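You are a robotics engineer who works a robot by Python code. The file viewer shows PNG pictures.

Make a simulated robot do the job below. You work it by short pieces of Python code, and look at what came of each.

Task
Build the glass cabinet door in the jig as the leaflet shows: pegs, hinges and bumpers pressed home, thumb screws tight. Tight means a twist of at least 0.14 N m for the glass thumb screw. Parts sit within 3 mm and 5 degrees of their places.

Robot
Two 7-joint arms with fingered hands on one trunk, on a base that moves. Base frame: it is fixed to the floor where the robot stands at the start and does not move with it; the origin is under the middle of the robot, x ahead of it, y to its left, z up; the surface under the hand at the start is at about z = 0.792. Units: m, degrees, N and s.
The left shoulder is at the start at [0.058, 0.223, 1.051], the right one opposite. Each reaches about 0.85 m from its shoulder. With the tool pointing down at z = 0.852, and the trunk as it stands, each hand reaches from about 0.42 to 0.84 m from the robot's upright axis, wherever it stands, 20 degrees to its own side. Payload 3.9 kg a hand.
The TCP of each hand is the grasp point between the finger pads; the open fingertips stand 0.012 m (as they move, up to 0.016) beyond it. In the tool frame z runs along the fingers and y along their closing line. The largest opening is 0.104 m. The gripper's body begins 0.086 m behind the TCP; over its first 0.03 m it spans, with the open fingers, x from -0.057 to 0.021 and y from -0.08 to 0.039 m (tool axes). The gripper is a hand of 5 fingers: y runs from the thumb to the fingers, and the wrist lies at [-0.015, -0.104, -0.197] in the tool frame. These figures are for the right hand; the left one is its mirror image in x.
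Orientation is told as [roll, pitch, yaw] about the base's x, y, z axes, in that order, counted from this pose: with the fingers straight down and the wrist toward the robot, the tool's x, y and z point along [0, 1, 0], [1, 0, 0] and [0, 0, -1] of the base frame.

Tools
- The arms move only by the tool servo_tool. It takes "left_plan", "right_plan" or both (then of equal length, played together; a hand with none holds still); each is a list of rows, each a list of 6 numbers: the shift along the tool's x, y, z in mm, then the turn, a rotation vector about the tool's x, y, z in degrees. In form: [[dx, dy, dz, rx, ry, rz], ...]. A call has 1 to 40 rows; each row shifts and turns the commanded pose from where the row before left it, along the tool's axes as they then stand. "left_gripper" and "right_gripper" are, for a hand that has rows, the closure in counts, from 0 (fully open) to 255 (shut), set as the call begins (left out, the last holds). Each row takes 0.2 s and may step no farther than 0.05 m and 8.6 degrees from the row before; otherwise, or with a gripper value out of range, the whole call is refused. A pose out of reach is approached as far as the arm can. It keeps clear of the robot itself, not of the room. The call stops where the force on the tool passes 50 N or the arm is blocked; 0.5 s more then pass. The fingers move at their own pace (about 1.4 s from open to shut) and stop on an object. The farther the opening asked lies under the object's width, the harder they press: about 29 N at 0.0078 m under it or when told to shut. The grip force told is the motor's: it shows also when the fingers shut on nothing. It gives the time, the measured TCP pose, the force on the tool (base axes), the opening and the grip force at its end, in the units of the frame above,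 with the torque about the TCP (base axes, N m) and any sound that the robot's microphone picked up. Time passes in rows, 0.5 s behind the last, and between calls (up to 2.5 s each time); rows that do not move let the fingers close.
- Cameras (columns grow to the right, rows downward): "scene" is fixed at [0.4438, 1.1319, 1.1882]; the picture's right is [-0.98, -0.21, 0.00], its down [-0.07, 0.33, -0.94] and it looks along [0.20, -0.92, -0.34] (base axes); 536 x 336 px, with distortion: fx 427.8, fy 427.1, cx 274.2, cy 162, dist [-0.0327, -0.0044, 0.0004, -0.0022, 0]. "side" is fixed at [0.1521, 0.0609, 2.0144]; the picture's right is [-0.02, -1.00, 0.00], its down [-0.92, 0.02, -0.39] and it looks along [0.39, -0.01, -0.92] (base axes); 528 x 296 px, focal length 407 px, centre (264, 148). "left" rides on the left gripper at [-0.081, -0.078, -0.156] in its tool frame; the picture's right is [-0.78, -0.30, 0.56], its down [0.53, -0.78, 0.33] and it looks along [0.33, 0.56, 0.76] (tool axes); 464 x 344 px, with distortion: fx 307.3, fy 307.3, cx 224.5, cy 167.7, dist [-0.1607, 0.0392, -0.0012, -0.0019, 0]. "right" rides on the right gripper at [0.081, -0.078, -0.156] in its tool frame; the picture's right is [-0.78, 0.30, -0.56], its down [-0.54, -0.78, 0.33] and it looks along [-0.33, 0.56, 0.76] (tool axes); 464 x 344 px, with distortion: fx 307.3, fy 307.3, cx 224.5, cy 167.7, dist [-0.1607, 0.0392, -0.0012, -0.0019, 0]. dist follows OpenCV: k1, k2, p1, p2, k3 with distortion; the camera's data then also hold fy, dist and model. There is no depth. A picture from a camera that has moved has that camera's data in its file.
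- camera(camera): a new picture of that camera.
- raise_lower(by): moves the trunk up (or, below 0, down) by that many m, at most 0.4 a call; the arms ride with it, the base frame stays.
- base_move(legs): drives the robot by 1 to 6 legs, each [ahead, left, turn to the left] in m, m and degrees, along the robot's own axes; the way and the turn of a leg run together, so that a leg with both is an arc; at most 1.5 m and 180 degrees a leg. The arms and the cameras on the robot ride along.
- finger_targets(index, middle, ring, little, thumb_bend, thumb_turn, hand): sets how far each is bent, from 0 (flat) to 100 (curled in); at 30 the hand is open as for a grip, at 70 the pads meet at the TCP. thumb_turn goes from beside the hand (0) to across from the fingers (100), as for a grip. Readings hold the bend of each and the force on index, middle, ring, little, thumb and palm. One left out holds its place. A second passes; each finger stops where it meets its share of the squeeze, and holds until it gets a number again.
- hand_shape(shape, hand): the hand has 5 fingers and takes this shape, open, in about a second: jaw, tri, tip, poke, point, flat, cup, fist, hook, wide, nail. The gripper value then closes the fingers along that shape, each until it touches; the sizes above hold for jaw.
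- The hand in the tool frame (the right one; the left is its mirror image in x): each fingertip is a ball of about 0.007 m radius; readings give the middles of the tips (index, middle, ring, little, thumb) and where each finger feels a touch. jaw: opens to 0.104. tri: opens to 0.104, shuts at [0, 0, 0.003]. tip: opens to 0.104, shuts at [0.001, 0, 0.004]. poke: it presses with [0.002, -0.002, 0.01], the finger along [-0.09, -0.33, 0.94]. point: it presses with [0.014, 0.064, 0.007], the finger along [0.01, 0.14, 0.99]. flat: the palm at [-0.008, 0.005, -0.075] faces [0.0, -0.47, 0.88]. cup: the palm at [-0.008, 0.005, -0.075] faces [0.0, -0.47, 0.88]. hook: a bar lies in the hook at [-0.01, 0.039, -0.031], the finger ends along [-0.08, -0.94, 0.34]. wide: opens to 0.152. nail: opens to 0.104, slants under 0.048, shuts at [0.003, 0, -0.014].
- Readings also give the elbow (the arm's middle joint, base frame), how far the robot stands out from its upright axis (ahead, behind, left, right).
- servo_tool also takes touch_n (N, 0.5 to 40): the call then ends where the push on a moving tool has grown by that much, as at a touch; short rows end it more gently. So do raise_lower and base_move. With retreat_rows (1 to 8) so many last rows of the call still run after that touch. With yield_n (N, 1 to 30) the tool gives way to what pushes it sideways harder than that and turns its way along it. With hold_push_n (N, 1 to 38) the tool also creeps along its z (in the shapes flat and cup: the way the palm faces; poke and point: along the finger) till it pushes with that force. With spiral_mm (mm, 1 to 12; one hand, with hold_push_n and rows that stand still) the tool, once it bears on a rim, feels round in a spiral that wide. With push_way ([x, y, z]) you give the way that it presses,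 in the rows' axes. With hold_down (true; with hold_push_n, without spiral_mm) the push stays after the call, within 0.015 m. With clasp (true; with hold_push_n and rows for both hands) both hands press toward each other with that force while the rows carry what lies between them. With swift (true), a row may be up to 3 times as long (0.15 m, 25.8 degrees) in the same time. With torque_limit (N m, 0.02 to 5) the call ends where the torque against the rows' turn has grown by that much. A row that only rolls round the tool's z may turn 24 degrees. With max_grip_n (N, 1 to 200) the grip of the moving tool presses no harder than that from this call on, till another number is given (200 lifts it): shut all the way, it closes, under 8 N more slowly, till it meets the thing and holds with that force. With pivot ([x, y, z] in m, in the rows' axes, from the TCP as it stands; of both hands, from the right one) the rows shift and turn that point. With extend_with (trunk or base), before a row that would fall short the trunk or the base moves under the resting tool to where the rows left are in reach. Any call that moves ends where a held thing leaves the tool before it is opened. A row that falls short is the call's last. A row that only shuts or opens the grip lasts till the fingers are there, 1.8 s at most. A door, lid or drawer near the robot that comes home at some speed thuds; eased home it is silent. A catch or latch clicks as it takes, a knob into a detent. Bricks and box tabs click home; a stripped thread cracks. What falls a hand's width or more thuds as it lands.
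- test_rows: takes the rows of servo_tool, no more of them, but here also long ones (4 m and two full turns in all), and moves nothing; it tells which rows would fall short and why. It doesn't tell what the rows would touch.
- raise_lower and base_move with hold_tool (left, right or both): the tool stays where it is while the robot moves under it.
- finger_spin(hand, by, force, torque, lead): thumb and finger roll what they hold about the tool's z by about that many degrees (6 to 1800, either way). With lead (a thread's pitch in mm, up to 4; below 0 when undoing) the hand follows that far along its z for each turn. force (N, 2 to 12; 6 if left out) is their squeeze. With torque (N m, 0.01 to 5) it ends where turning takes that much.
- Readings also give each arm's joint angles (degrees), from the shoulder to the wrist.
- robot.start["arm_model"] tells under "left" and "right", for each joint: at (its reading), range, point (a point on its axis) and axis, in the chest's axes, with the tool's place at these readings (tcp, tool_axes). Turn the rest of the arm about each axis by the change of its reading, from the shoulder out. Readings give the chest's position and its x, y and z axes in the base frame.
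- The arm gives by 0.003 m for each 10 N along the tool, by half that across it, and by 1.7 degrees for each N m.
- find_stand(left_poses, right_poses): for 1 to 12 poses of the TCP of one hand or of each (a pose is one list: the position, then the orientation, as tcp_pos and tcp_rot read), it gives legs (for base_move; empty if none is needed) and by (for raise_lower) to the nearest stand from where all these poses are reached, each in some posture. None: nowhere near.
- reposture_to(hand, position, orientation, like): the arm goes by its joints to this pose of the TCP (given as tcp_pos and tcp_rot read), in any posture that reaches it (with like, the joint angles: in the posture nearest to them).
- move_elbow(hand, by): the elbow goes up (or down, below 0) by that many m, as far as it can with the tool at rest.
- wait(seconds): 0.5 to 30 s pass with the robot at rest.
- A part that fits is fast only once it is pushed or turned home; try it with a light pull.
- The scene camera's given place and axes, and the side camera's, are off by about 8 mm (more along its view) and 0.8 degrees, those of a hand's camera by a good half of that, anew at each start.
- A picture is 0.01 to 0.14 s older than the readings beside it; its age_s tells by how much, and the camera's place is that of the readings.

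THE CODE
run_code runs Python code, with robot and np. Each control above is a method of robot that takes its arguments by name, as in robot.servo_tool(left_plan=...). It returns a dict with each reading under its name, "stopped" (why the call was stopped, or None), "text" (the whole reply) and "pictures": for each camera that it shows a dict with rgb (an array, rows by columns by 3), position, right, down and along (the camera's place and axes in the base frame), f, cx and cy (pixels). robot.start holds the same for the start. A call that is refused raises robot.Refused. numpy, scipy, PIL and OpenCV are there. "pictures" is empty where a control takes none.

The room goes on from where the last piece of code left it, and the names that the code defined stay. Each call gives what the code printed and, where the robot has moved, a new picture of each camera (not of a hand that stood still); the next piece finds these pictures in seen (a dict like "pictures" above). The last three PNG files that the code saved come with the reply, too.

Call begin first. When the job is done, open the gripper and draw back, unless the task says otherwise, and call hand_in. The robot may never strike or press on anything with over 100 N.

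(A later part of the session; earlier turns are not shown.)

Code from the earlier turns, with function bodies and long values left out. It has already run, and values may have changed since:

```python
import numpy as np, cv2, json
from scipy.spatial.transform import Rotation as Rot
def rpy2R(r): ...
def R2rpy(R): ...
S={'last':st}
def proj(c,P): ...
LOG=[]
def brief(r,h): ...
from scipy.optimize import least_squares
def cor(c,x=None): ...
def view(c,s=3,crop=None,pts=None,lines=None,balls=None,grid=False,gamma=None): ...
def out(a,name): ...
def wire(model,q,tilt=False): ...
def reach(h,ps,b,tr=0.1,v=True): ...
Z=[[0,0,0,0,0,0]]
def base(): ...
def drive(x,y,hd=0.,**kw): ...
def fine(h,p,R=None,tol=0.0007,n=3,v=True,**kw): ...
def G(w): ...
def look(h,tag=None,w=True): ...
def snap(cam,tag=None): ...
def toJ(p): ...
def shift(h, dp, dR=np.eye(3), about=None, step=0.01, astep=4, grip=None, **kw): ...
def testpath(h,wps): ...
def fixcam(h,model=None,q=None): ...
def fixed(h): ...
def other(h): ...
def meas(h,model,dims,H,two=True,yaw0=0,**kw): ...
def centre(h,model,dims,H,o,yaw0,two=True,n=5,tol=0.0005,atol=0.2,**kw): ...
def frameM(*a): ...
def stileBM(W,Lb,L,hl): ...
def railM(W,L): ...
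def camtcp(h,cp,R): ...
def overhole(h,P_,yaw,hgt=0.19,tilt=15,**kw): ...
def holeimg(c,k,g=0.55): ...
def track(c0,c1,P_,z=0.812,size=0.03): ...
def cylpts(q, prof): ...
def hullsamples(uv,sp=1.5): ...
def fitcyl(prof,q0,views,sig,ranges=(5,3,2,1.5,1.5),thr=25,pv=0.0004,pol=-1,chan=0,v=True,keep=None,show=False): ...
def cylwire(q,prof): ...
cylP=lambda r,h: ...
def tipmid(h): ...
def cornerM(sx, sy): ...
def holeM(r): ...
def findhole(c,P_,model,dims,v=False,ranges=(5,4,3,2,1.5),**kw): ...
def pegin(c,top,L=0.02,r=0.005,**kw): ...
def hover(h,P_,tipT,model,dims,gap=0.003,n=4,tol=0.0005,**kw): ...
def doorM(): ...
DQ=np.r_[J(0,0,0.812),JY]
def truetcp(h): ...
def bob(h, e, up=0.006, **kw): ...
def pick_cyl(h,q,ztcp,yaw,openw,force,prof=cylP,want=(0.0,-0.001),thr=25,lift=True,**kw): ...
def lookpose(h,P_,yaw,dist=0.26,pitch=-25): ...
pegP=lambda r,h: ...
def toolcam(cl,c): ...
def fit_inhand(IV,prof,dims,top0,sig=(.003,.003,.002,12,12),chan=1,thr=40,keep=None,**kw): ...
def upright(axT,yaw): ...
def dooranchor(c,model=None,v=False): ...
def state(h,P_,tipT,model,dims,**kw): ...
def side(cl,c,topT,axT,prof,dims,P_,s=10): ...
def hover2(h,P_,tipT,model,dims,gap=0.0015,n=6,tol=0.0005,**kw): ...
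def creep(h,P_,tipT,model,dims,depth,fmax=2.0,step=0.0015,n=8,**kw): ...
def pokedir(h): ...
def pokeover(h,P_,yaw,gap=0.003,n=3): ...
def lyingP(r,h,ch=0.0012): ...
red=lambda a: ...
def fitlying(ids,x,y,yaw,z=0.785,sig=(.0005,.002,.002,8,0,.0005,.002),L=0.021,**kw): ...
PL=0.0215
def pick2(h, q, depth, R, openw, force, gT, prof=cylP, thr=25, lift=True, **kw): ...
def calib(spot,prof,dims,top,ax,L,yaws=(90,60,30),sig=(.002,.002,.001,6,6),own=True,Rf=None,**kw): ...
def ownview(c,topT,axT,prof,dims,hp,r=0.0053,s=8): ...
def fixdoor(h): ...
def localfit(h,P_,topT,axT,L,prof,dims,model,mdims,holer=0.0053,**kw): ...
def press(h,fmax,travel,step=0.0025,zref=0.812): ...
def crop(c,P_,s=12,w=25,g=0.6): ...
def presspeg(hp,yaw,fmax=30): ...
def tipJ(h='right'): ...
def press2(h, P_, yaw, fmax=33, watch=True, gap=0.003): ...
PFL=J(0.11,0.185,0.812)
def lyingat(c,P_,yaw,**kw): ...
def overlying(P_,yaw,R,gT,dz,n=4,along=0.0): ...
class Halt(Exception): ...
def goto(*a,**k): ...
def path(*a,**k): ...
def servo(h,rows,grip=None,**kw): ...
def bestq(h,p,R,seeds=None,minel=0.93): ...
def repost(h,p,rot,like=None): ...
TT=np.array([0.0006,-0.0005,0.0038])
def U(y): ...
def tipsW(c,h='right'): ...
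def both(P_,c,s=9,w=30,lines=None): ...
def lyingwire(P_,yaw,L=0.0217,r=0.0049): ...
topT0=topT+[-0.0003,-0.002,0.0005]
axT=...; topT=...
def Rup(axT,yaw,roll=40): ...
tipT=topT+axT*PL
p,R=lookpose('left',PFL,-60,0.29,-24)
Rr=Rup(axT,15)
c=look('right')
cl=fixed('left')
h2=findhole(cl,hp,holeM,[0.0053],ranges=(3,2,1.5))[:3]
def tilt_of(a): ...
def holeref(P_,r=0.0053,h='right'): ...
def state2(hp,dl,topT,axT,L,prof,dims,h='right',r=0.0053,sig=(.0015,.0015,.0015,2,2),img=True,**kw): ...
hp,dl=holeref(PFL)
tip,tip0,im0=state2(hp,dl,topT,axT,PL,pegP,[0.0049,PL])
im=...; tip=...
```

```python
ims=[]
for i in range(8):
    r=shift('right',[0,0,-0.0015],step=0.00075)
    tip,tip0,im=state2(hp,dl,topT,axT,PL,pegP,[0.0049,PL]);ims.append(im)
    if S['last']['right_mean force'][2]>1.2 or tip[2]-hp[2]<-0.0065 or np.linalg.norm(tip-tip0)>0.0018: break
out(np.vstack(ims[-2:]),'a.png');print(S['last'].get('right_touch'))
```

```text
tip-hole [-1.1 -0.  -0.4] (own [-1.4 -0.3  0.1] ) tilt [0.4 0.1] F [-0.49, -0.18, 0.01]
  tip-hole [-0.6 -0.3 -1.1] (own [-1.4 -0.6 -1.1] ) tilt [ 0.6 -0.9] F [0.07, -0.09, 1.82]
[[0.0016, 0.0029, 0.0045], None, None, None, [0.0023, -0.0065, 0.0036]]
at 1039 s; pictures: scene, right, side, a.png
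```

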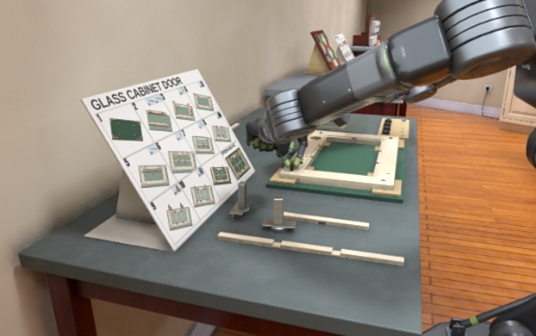

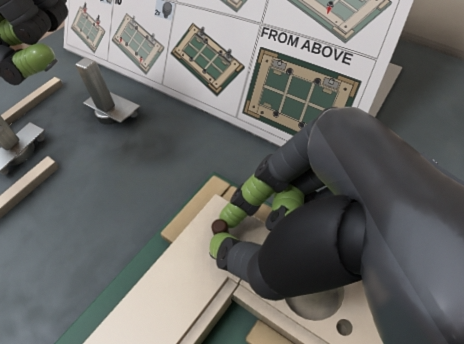

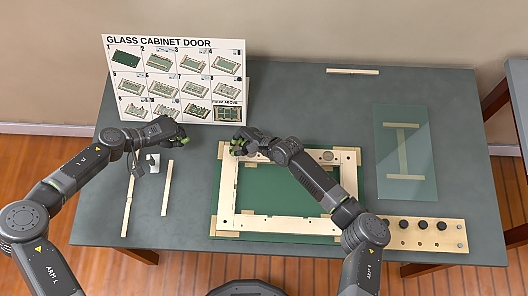

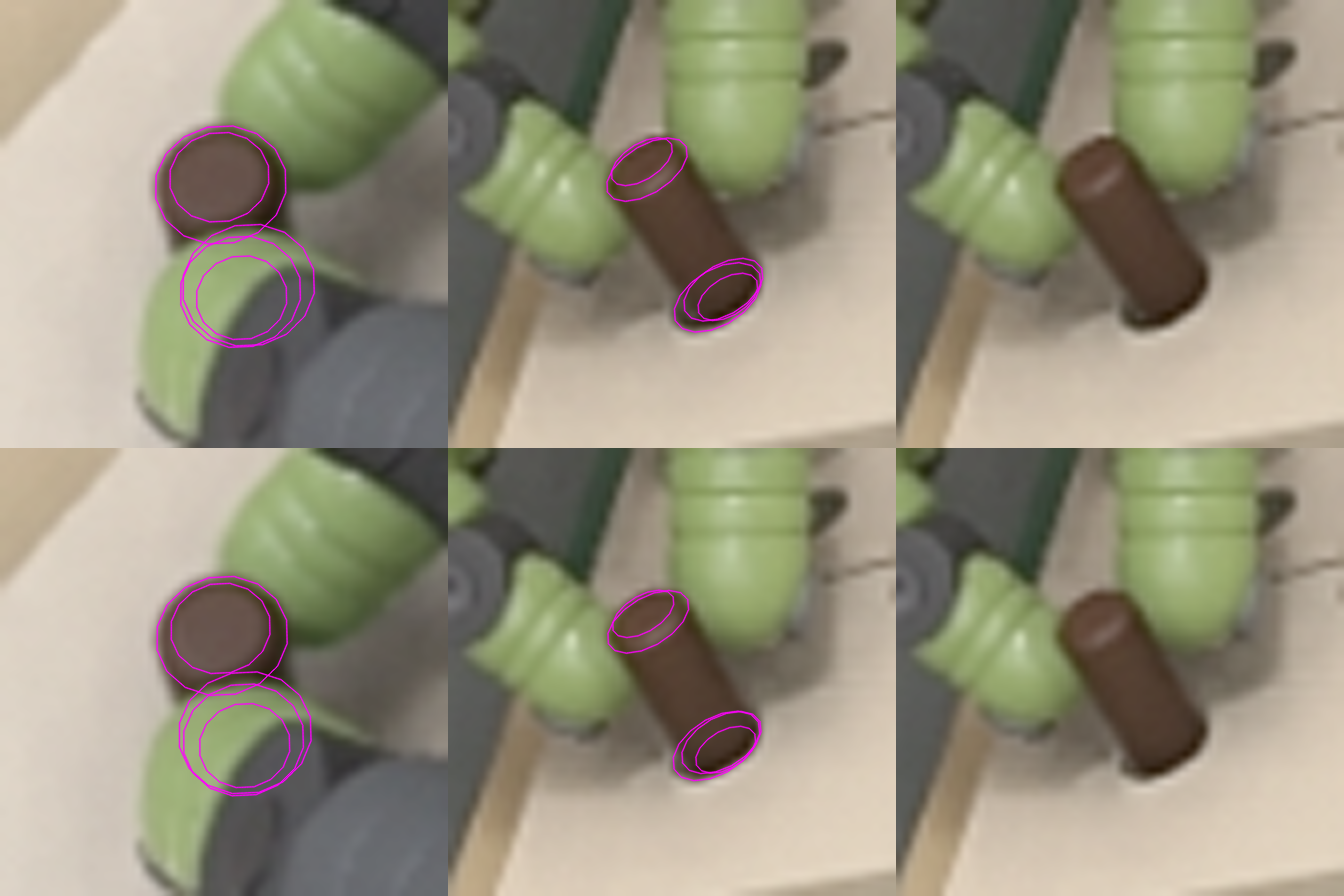

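```python
r=shift('right',[0.0014,0.0004,0.0002],step=0.0007)
tip,tip0,im=state2(hp,dl,topT,axT,PL,pegP,[0.0049,PL])
out(im,'a.png');print(S['last'].get('right_touch'))
```

```text
tip-hole [-0.2 -0.6 -1.9] (own [-0.7 -0.1 -2.6] ) tilt [-0.  -0.5] F [-0.18, -0.08, -0.01]
None
at 1041 s; pictures: scene, right, side, a.png
```

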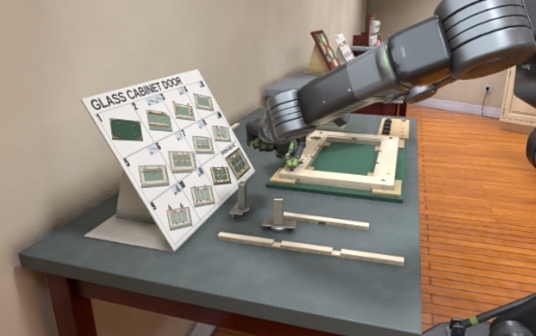

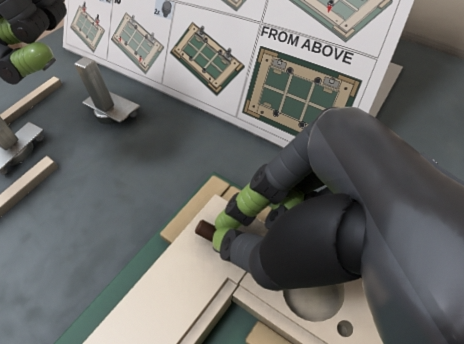

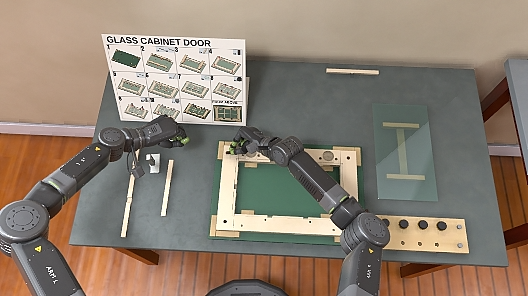

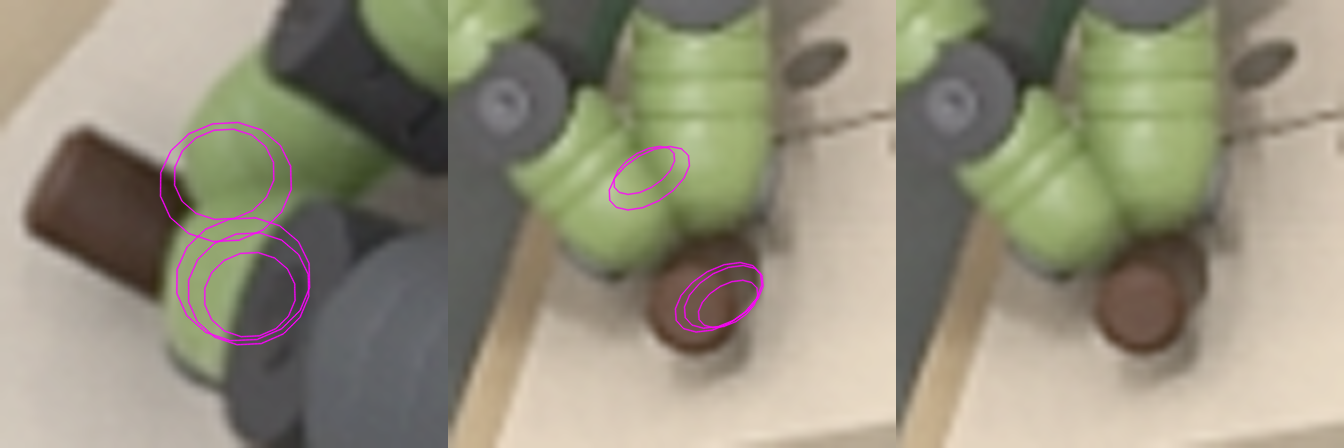

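```python
c=look('right');dooranchor(c);cl=fixed('left');dooranchor(cl);cl['position']=cl['position']+dl;cs=snap('scene')
brief(S['last'],'right');print(S['last']['right_fingertips'])
out(np.hstack([crop(c,hp+[0,0,0.005],s=10,w=35),crop(cl,hp+[0,0,0.005],s=10,w=35)]),'a.png')
print(cor(cl)['position']-hp,cor(c)['position']-hp)
```

```text
right pos [0.6432, 0.1549, 0.8269] rot [40.2, -0.7, 15.1] F [0.1, 0.2, 0.4] T [-0.02, -0.03, 0.01] w 0.0 gf 5.9 ff [0.1, 0.0, 0.0, 0.0, 0.1, 0.0] stopped None {}
[[0.0023, 0.0026, 0.0038], [-0.0075, -0.005, -0.057], [-0.0249, -0.006, -0.0639], [-0.0356, -0.0069, -0.0689], [-0.0008, -0.0063, 0.0036]]
[-0.1107  0.2107  0.172 ] [-0.0614 -0.0585  0.1807]
at 1042 s; pictures: scene, side, a.png
```

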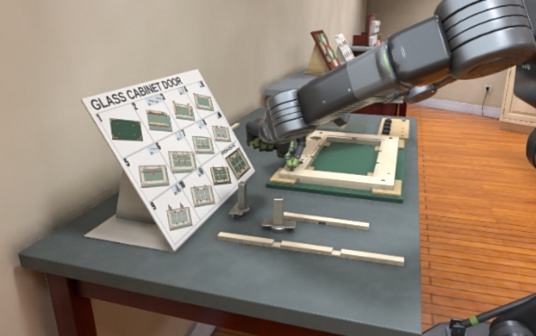

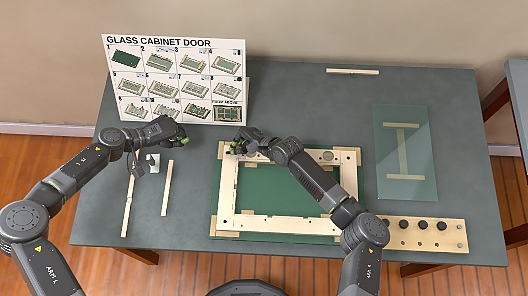

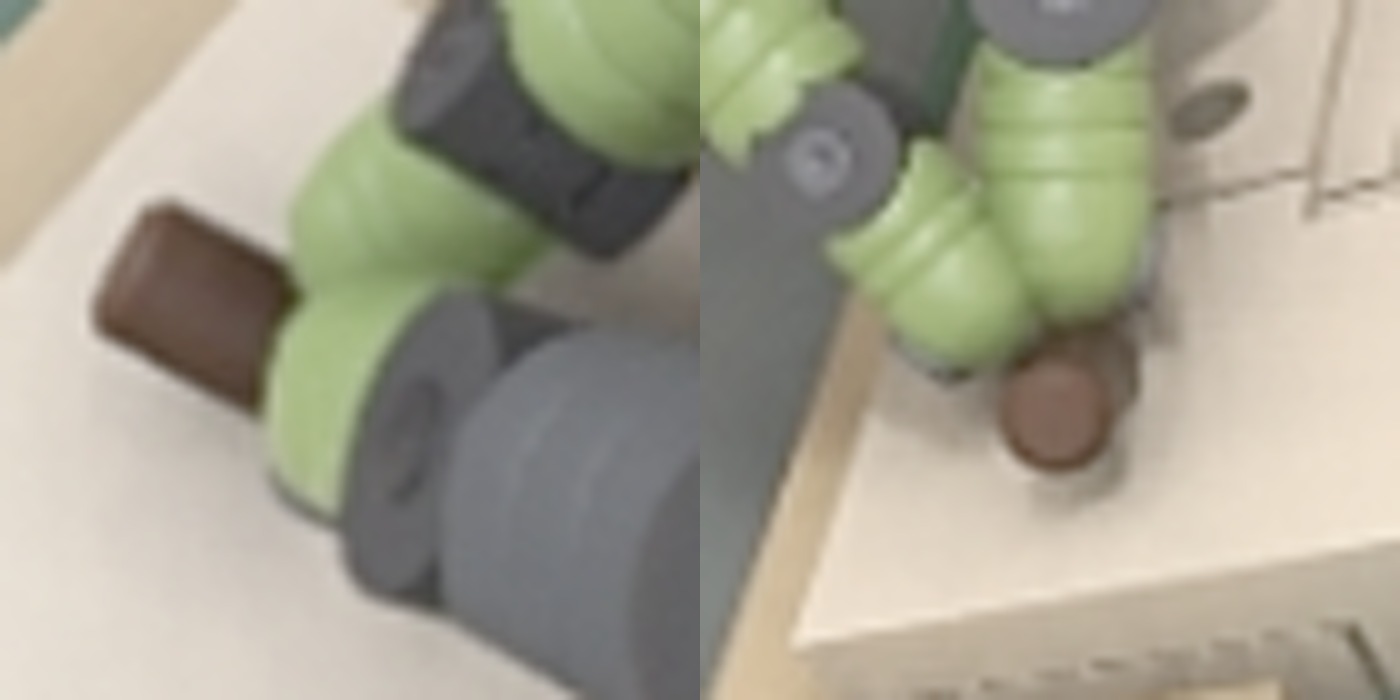

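```python
r=shift('right',[0,-0.004,0.012],step=0.003);r=shift('right',[0,-0.012,0.02],step=0.008)
servo('right',Z*3,G(0.022))
c=look('right');dooranchor(c);cl=fixed('left');dooranchor(cl);cl['position']=cl['position']+dl
def fitfree(cs,top,ax,sig=(.002,.002,.002,10,10),prof=pegP,dims=(0.0049,PL),**kw):
    # ax points from the top to the foot
    a=-np.array(ax)/np.linalg.norm(ax);v=np.cross(a,[0,0,1]);s=np.linalg.norm(v)
    Q=Rot.from_rotvec(v/s*np.arctan2(s,a[2])).as_matrix() if s>1e-6 else np.eye(3);vs=[]
    for x in cs:
        d=cor(x);e=dict(d);e['position']=Q@(d['position']-top)
        for k in('right','down','along'): e[k]=Q@np.array(d[k])
        e['id']=len(LOG);e['cam']='virt';LOG.append(e);vs.append(e['id'])
    kw=dict(dict(chan=1,thr=30,pv=0.0002),**kw)
    q=fitcyl(prof,[0,0,0,0,0,*dims],vs,list(sig)+[0]*len(dims),**kw);ims=[]
    for i in vs:
        uv=proj(LOG[i],q[:3]-[0,0,0.01]).astype(int);ims.append(view(LOG[i],10,(uv[0]-27,uv[1]-27,uv[0]+27,uv[1]+27),gamma=0.7,lines=cylwire(q,prof)))
    return Q.T@q[:3]+top,Q.T@Rot.from_euler('xy',q[3:5],degrees=True).apply([0,0,-1]),ims
a=U(105)*np.cos(np.radians(22))+[0,0,np.sin(np.radians(22))]
top,ax,ims=fitfree([c,cl],hp+U(105)*0.016+[0,0,0.010],-a)
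print((top-hp)*1000,ax,'az',np.degrees(np.arctan2(-ax[1],-ax[0])),'el',np.degrees(np.arcsin(-ax[2])),(top+ax*PL-hp)*1000)
out(np.hstack(ims),'a.png')
```

```text
cyl [ 0.0002 -0.0006 -0.0008  3.4935  4.2192  0.0049  0.0215] [45, 32]
[-3.8736 14.5325 10.2785] [ 0.178  -0.8776 -0.4451] az 101.4683060273298 el 26.429229983991103 [-0.0456 -4.336   0.709 ]
at 1046 s; pictures: scene, right, side, a.png
```

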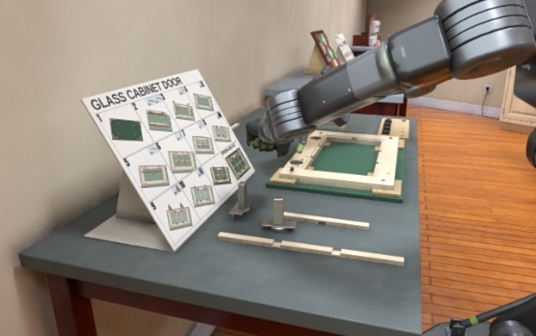

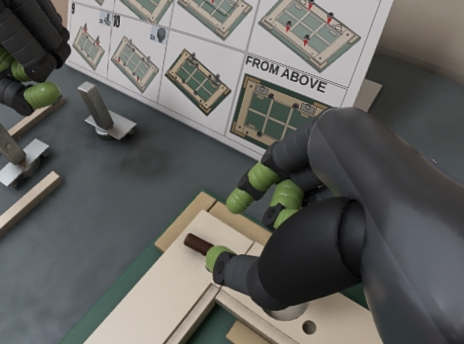

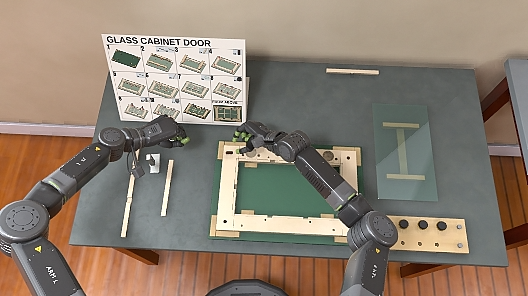

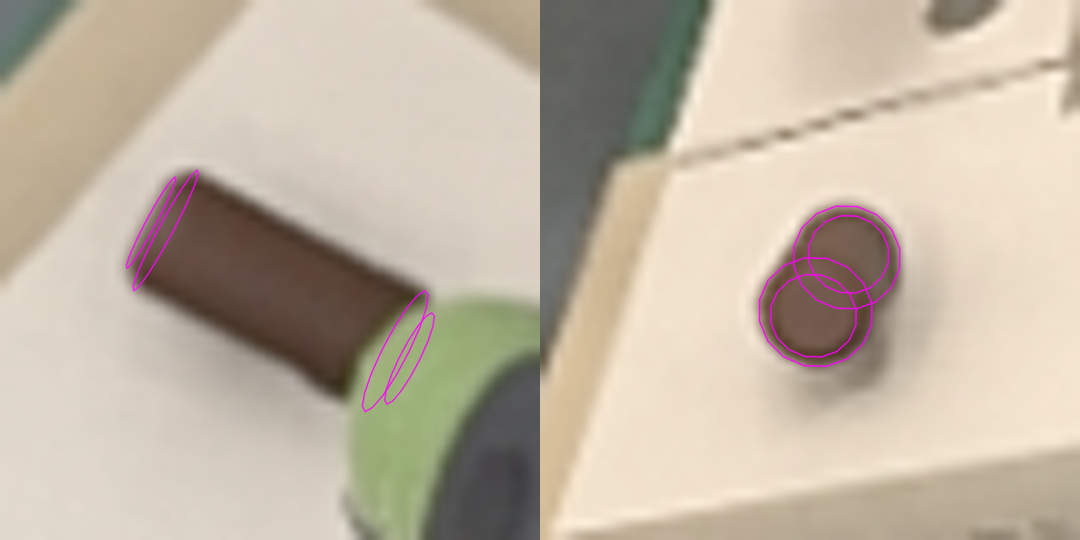

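```python
topL,axL=top.copy(),ax.copy();az=np.degrees(np.arctan2(-ax[1],-ax[0]));el=np.degrees(np.arcsin(-ax[2]));psi=az-90
goto('left',[0.58,0.33,0.95],[0,-20,-50],v=False);goto('left',[0.45,0.55,1.0],[0,-10,-20])
g=topL+axL*0.005
Rg=rpy2R([-42,0,psi])
wps=[(g+[0,0,0.05]-R@TT,R) for R in(rpy2R([10,0,psi]),rpy2R([-20,0,psi]),Rg)]+[(g-Rg@TT,Rg)]+[(g+[0,-0.01,0.005]-R@TT,R) for R in(rpy2R([-10,0,psi]),rpy2R([22,0,psi]))]
print(testpath('right',wps)[:400]);print(S['last']['right_joint angles'])
reach('right',[[*g,r_,0,psi] for r_ in(-42,-10,22)],list(base()))
```

```text
left pos [0.4489, 0.5485, 1.0025] rot [-0.1, -10.0, -19.9] F [0.3, 0.5, 0.5] T [0.01, 0.0, 0.0] w 0.0002 gf 0.1 ff [0.0, 0.1, 0.0, 0.0, 0.0, 0.0] stopped None {}
every row is in reach
right fingertips at the last pose, as now bent (base frame): [[0.653, 0.161, 0.825], [0.637, 0.131, 0.869], [0.638, 0.112, 0.871], [0.639, 0.099, 0.873], [0.616, 0.153, 0.826]]
[59.2, 24.9, -61.2, 72.9, 75.9, -41.8, 30.5]
right [0.6375076321344414, 0.16940124767526266, 0.8200530486551778, -42, 0, 11.468306027329803] margin 10 [ 71. -13. -93.  49.  19. -87.  46.] [0.37 0.01 1.04]
right [0.6375076321344414, 0.16940124767526266, 0.8200530486551778, -10, 0, 11.468306027329803] margin 28 [ 77.   5. -93.  70.  39. -69.  62.] [ 0.39 -0.1   1.07]
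right [0.6375076321344414, 0.16940124767526266, 0.8200530486551778, 22, 0, 11.468306027329803] margin 42 [ 70.  19. -83.  75.  52. -44.  60.] [ 0.37 -0.17  1.04]
at 1054 s; pictures: scene, left, side
```

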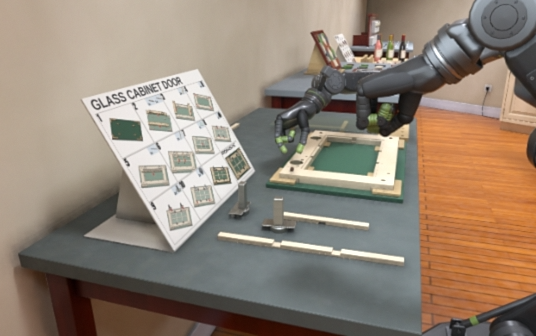

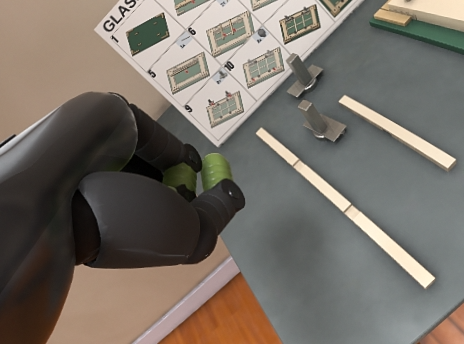

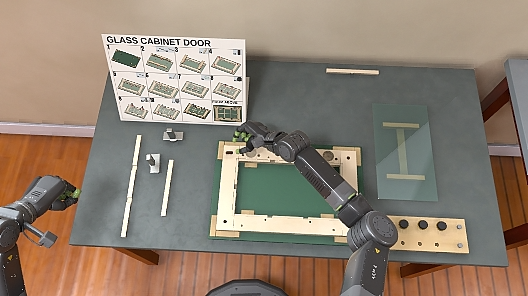

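```python
goto('right',[0.60,0.04,0.90],[10,0,psi])
drive(0.07,0.28)
print(reach('right',[[*g,r_,0,psi] for r_ in(-42,-10,22)],list(base()),v=False))
TT2=np.array([0.0008,-0.001,0.0032])
path('right',[(g+[0,0,0.06]-R@TT2,R) for R in(rpy2R([-10,0,psi]),)]+[(g+[0,0,0.03]-Rg@TT2,Rg)],astep=5)
print(S['last']['right_joint angles'],S['last']['right_elbow'])
c=look('right');print(dooranchor(c)*1000,c['position'])
top,ax,ims=fitfree([c],topL,axL,sig=(.002,.002,1e-5,0,0),pv=1e-6);print((top-topL)*1000)
out(np.hstack([view(c,2,lines=wire(doorM,DQ))[:540],ims[0]]),'a.png')
```

```text
right pos [0.5977, 0.0379, 0.9031] rot [9.9, -0.3, 11.3] F [-0.3, 0.0, 0.0] T [0.02, -0.03, 0.02] w 0.0237 gf 0.2 ff [0.0, 0.1, 0.1, 0.0, 0.1, 0.1] stopped None {}
  !! off by 4.4 mm 0.4 deg {}
base [0.071  0.2833 0.3   ] None {}
[29. 48. 57.]
right pos [0.6375, 0.1711, 0.8529] rot [-41.8, -0.1, 11.4] F [0.0, 0.2, 0.8] T [-0.02, 0.01, 0.04] w 0.0237 gf 0.0 ff [0.0, 0.0, 0.0, 0.0, 0.0, 0.0] stopped None {}
[75.2, 16.7, -92.5, 86.8, 21.2, -94.5, 48.0] [0.4008, -0.0121, 1.0581]
[-0.1733 -0.77    0.2054] [0.5292 0.3155 0.9146]
cyl [-0.0003 -0.0003 -0.      0.      0.      0.0049  0.0215] [40]
[-0.2976 -0.1578  0.192 ]
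at 1061 s; pictures: scene, right, left, side, a.png
```

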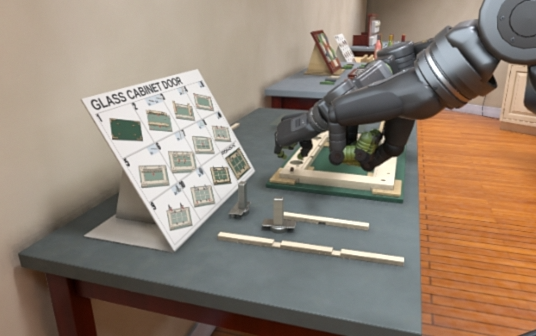

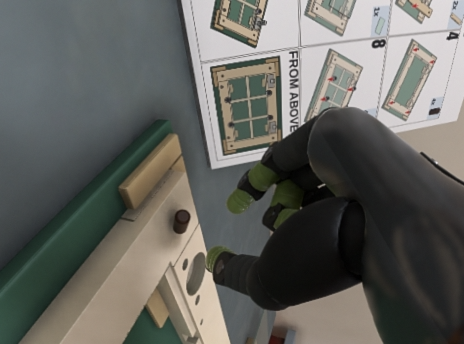

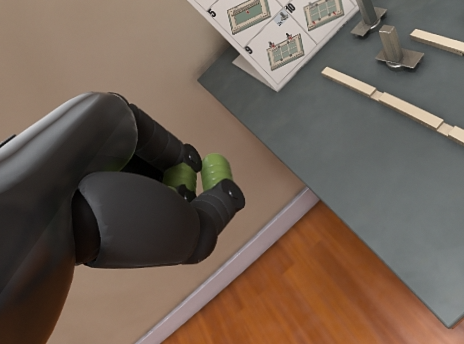

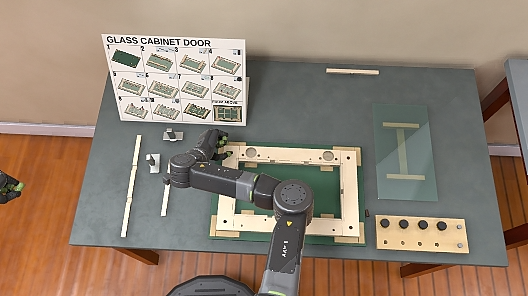

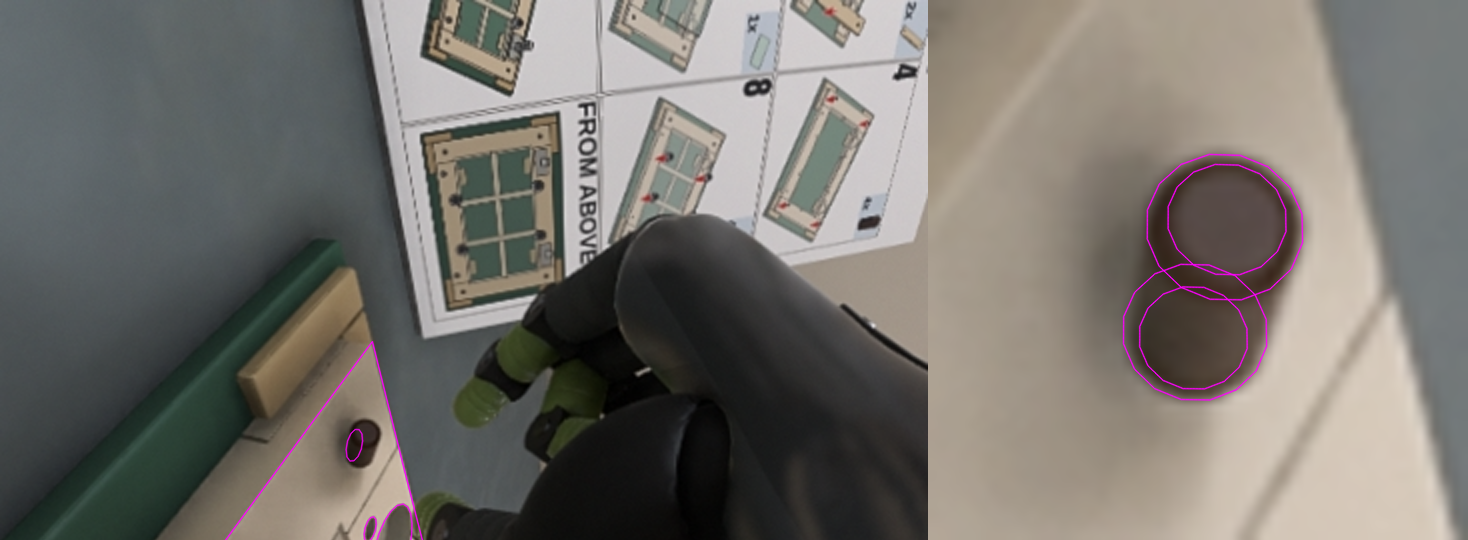

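```python
gT=np.array([-0.0002,-0.0018,0.0039])
def off_lean(dz=0):
    c=look('right');dooranchor(c);top,ax,ims=fitfree([c],topL,axL,sig=(.002,.002,1e-5,0,0),pv=1e-6,v=False)
    e=top+ax*0.005+[0,0,dz]-(c['tp']+c['tR']@gT);print('  off',(e*1000).round(1),S['last']['right_mean force'],S['last']['right_finger forces']);return c,e,top
fine('right',g+[0,0,0.012]-Rg@gT,Rg,tol=0.0012,step=0.006)
for i in range(4):
    c,e,top=off_lean(0.002)
    if i>0 and np.abs(e[:2]).max()<0.0008 and abs(e[2])<0.0008 or i==3: break
    r=bob('right',e*(1 if i==0 else 0.7),up=0.004,touch_n=2)
uv=proj(cor(c),g).astype(int);out(view(c,10,(uv[0]-40,uv[1]-45,uv[0]+40,uv[1]+45),gamma=0.6,balls=[(t,0.007) for t in tipsW(c)],pts=[top+ax*0.005]),'a.png')
```

```text
right pos [0.6385, 0.1721, 0.8346] rot [-42.1, -0.4, 11.5] F [0.1, 0.4, 0.6] T [0.01, -0.03, -0.02] w 0.0237 gf 0.0 ff [0.0, 0.0, 0.0, 0.0, 0.1, 0.0] stopped None {}
  off [  0.2  -0.1 -10.1] [-0.16, -0.02, -0.19] [0.1, 0.1, 0.0, 0.1, 0.0, 0.0]
  off [ 0.1 -0.3 -0.2] [0.17, 0.27, 0.11] [0.0, 0.1, 0.0, 0.0, 0.1, 0.1]
at 1066 s; pictures: scene, right, side, a.png
```

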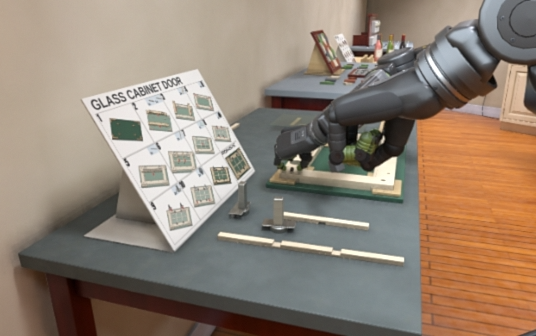

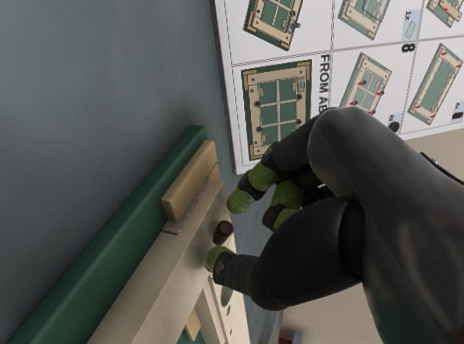

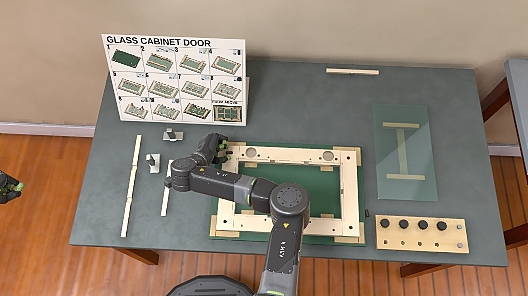

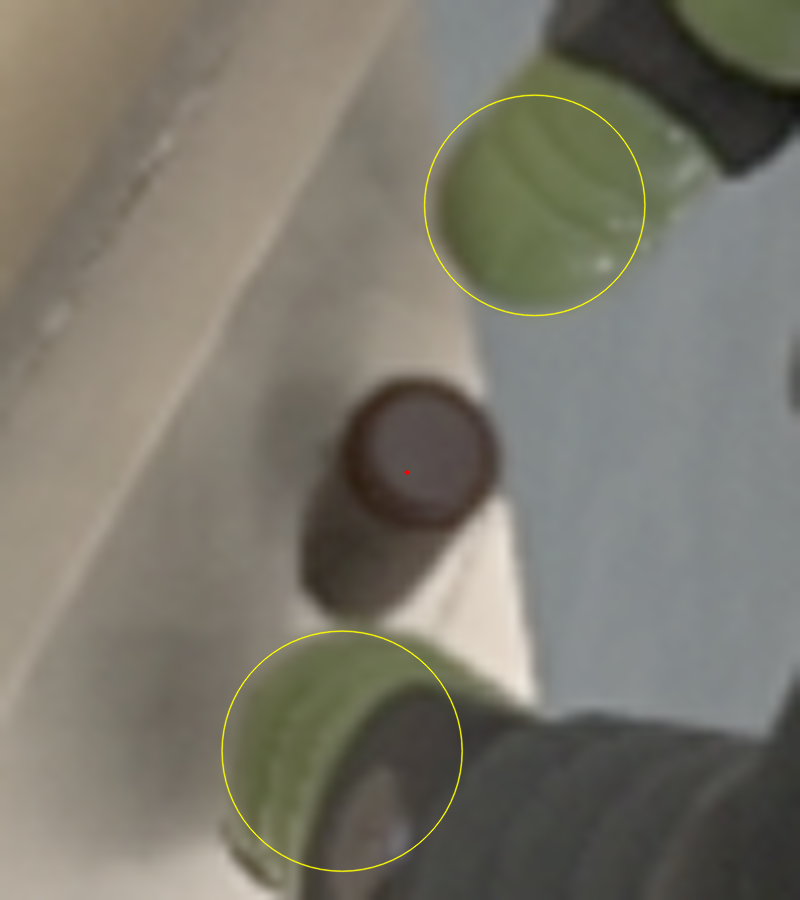

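```python
r=shift('right',[0,0,-0.0024],step=0.0008)
c,e,top=off_lean(0)
def pinchview(c,top,ax):
    uv=proj(cor(c),top).astype(int);t=tipsW(c);return view(c,9,(uv[0]-35,uv[1]-40,uv[0]+35,uv[1]+45),gamma=0.6,balls=[(x,0.007) for x in t],pts=[top+ax*0.005],lines=[t])
a0=pinchview(c,top,axL)
servo('right',Z*3,G(0.0155));c,e,top=off_lean(0);print(S['last']['right_fingertips'][0],S['last']['right_fingertips'][4])
out(np.hstack([a0,pinchview(c,top,axL)]),'a.png')
```

```text
off [ 0.3 -0.1  0.3] [0.26, 0.07, 2.18] [0.8, 0.0, 0.0, 0.1, 1.1, 0.1]
  off [ 0.7 -0.1 -0. ] [-0.4, 0.61, 2.28] [2.8, 0.0, 0.0, 0.0, 0.3, 0.0]
[0.0015, 0.0114, 0.0028] [0.0002, -0.0133, 0.0027]
at 1069 s; pictures: scene, right, side, a.png
```

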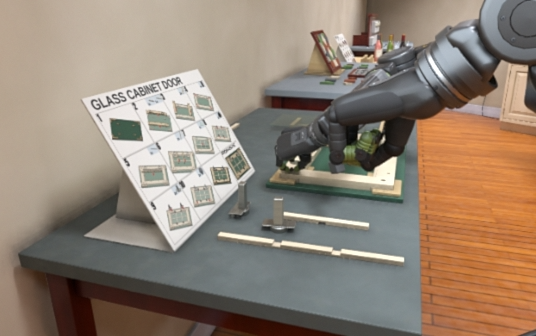

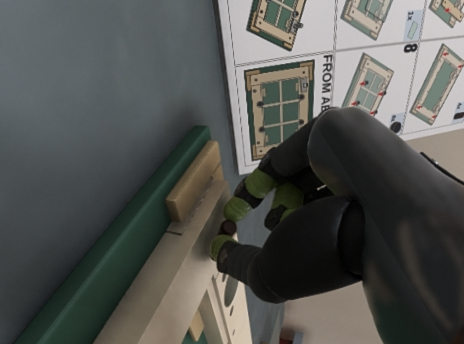

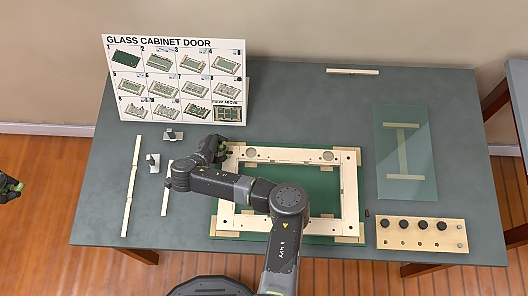

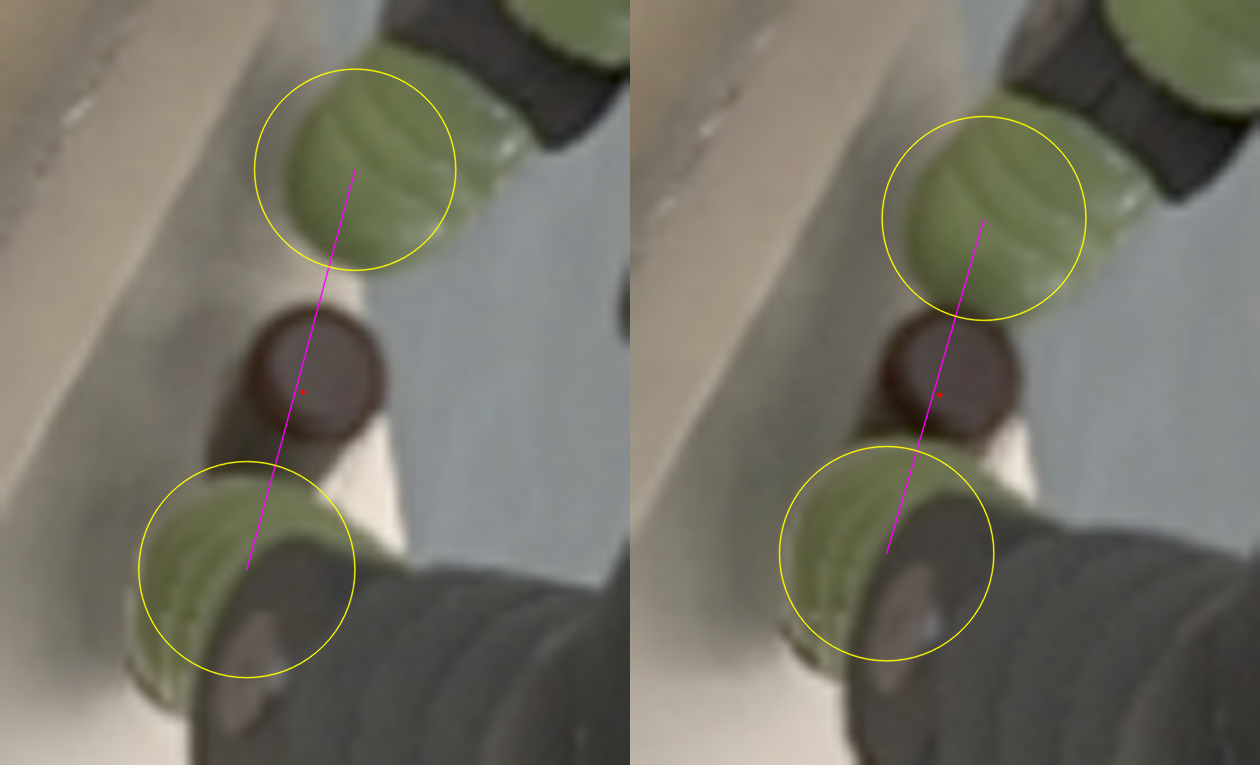

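```python
r=servo('right',Z*6,255,max_grip_n=6);brief(r,'right');print(r['right_fingertips'][0],r['right_fingertips'][4],r.get('right_touch'))
c=look('right');dooranchor(c);top,ax,ims=fitfree([c],topL,axL,sig=(.002,.002,1e-5,3,3),pv=1e-6)
print((top-hp)*1000,ax)
out(np.hstack([pinchview(c,top,ax)[:540],ims[0]]),'a.png')
```

```text
right pos [0.6384, 0.1729, 0.8233] rot [-42.2, -0.4, 11.4] F [0.6, 1.3, 2.4] T [-0.02, -0.03, -0.03] w 0.0122 gf 6.0 ff [4.1, 0.1, 0.0, 0.0, 2.7, 0.1] stopped None {}
[0.001, 0.0097, 0.003] [-0.0008, -0.0099, 0.0016] [[0.0024, 0.0061, 0.006], None, None, None, [0.0026, -0.0041, 0.0039]]
cyl [0.     0.     0.     0.     0.     0.0049 0.0215] [0]
[-3.8736 14.5325 10.2785] [ 0.178  -0.8776 -0.4451]
at 1071 s; pictures: scene, side, a.png
```

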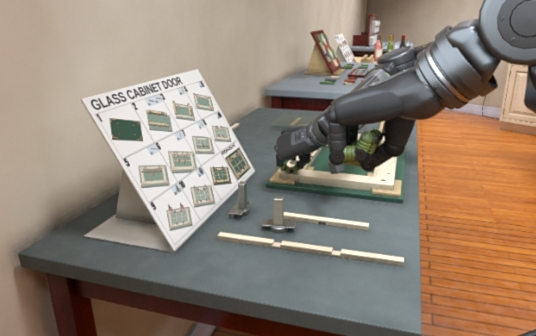

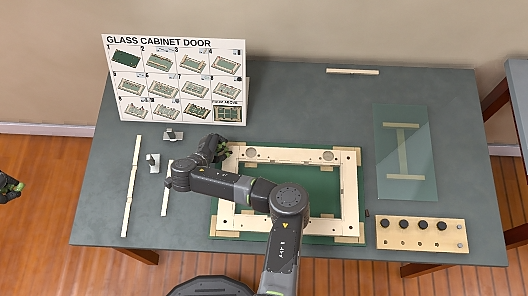

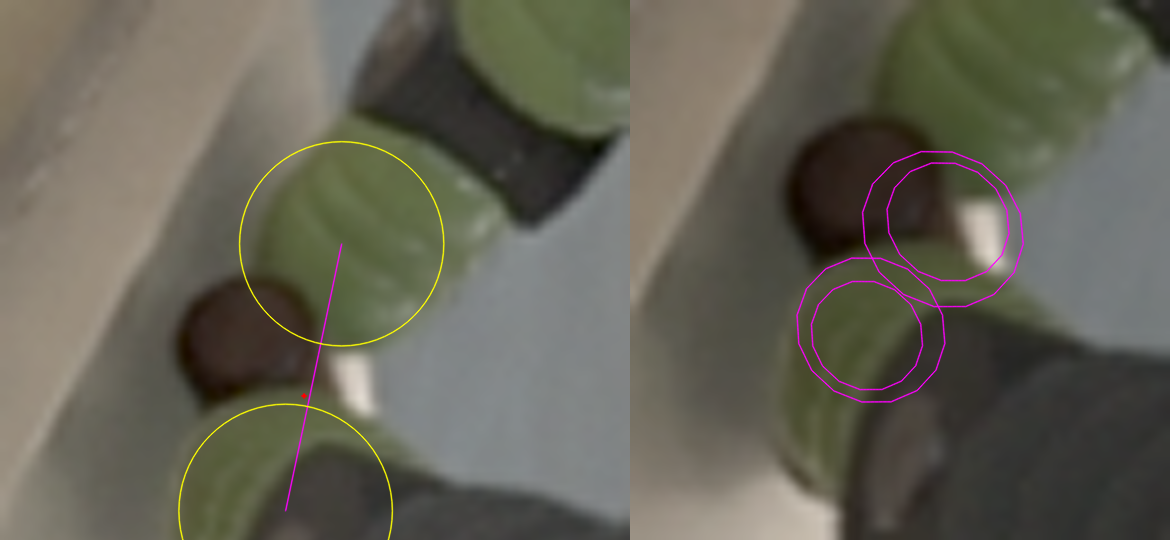

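```python
tpP,RP=c['tp'].copy(),c['tR'].copy()
r=shift('right',[0,0,0.012],step=0.002);brief(r,'right');print(r['right_fingertips'][0],r['right_fingertips'][4],r.get('right_touch'))
c=look('right');dooranchor(c)
top0=c['tp']+c['tR']@np.array([0.0061,-0.0005,0.0029]);ax0=c['tR']@np.array([-0.68,0,0.73])
top,ax,ims=fitfree([c],top0,ax0,sig=(.002,.002,1e-5,5,5),pv=1e-6,thr=15)
print(c['tR'].T@(top-c['tp']),c['tR'].T@ax)
out(np.hstack([pinchview(c,top,ax)[:540],ims[0]]),'a.png')
```

```text
right pos [0.6382, 0.1726, 0.8299] rot [-42.0, -0.3, 11.4] F [0.4, 0.3, 0.3] T [0.02, 0.02, 0.01] w 0.0 gf 1.9 ff [0.0, 0.0, 0.0, 0.1, 0.1, 0.0] stopped stopped in row 6 (right hand): the held thing left the tool; the commanded pose is now the measured one {}
[0.0014, 0.0066, 0.0039] [-0.0001, -0.0063, 0.0027] None
cyl [ 0.0013 -0.0002  0.     -0.604  -2.0738  0.0049  0.0215] [4]
[0.0057 0.0007 0.0026] [-0.6937  0.0335  0.7194]
at 1073 s; pictures: scene, right, side, a.png
```

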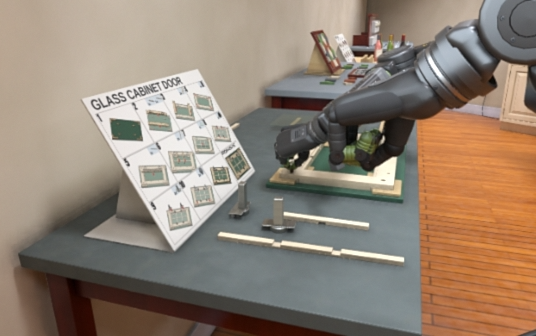

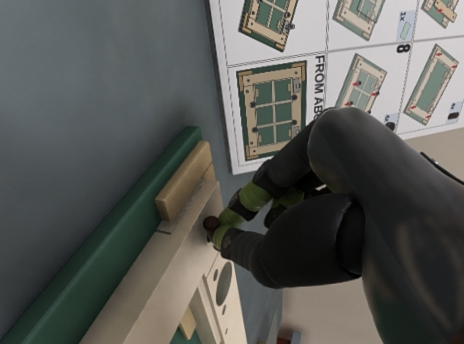

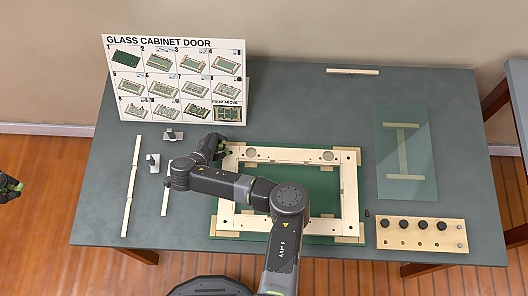

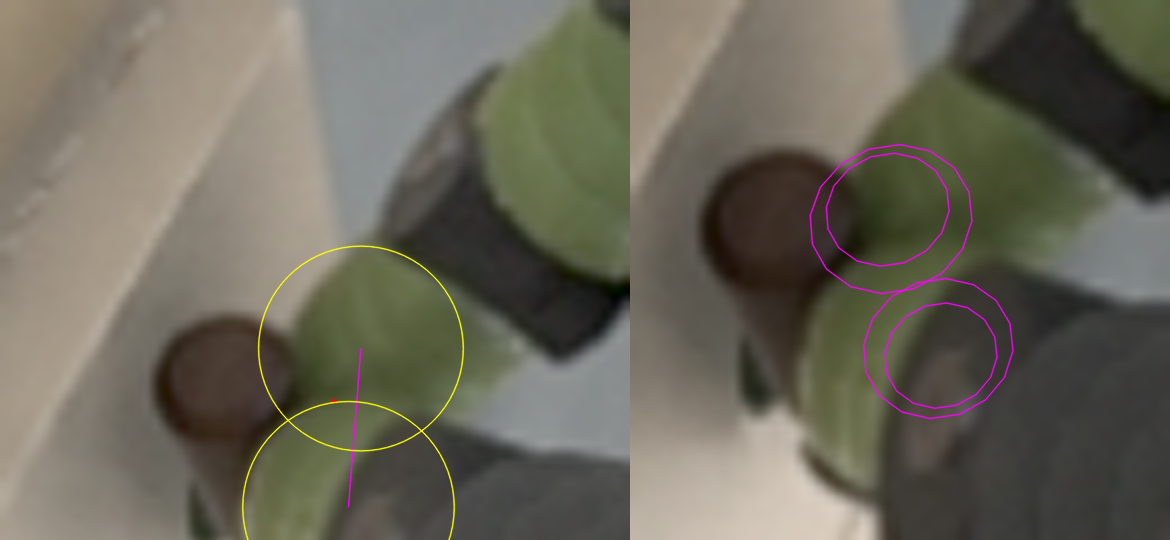

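```python
r=shift('right',[0,0,0.03],step=0.005);servo('right',Z*3,G(0.022))
c1=look('right');dooranchor(c1)
p,R=lookpose('right',hp,10,0.22,0);p[2]=max(p[2],0.86);goto('right',p,R,astep=5)
c2=look('right');dooranchor(c2)
out(np.hstack([crop(x,hp+[0,0,0.004],s=10,w=30) for x in(c1,c2)]),'a.png')
```

```text
right pos [0.6194, 0.0695, 0.8586] rot [0.1, 0.2, 10.2] F [0.0, 0.0, 0.3] T [0.01, 0.02, 0.01] w 0.0233 gf 0.2 ff [0.0, 0.0, 0.0, 0.0, 0.0, 0.0] stopped None {}
at 1081 s; pictures: scene, right, side, a.png
```

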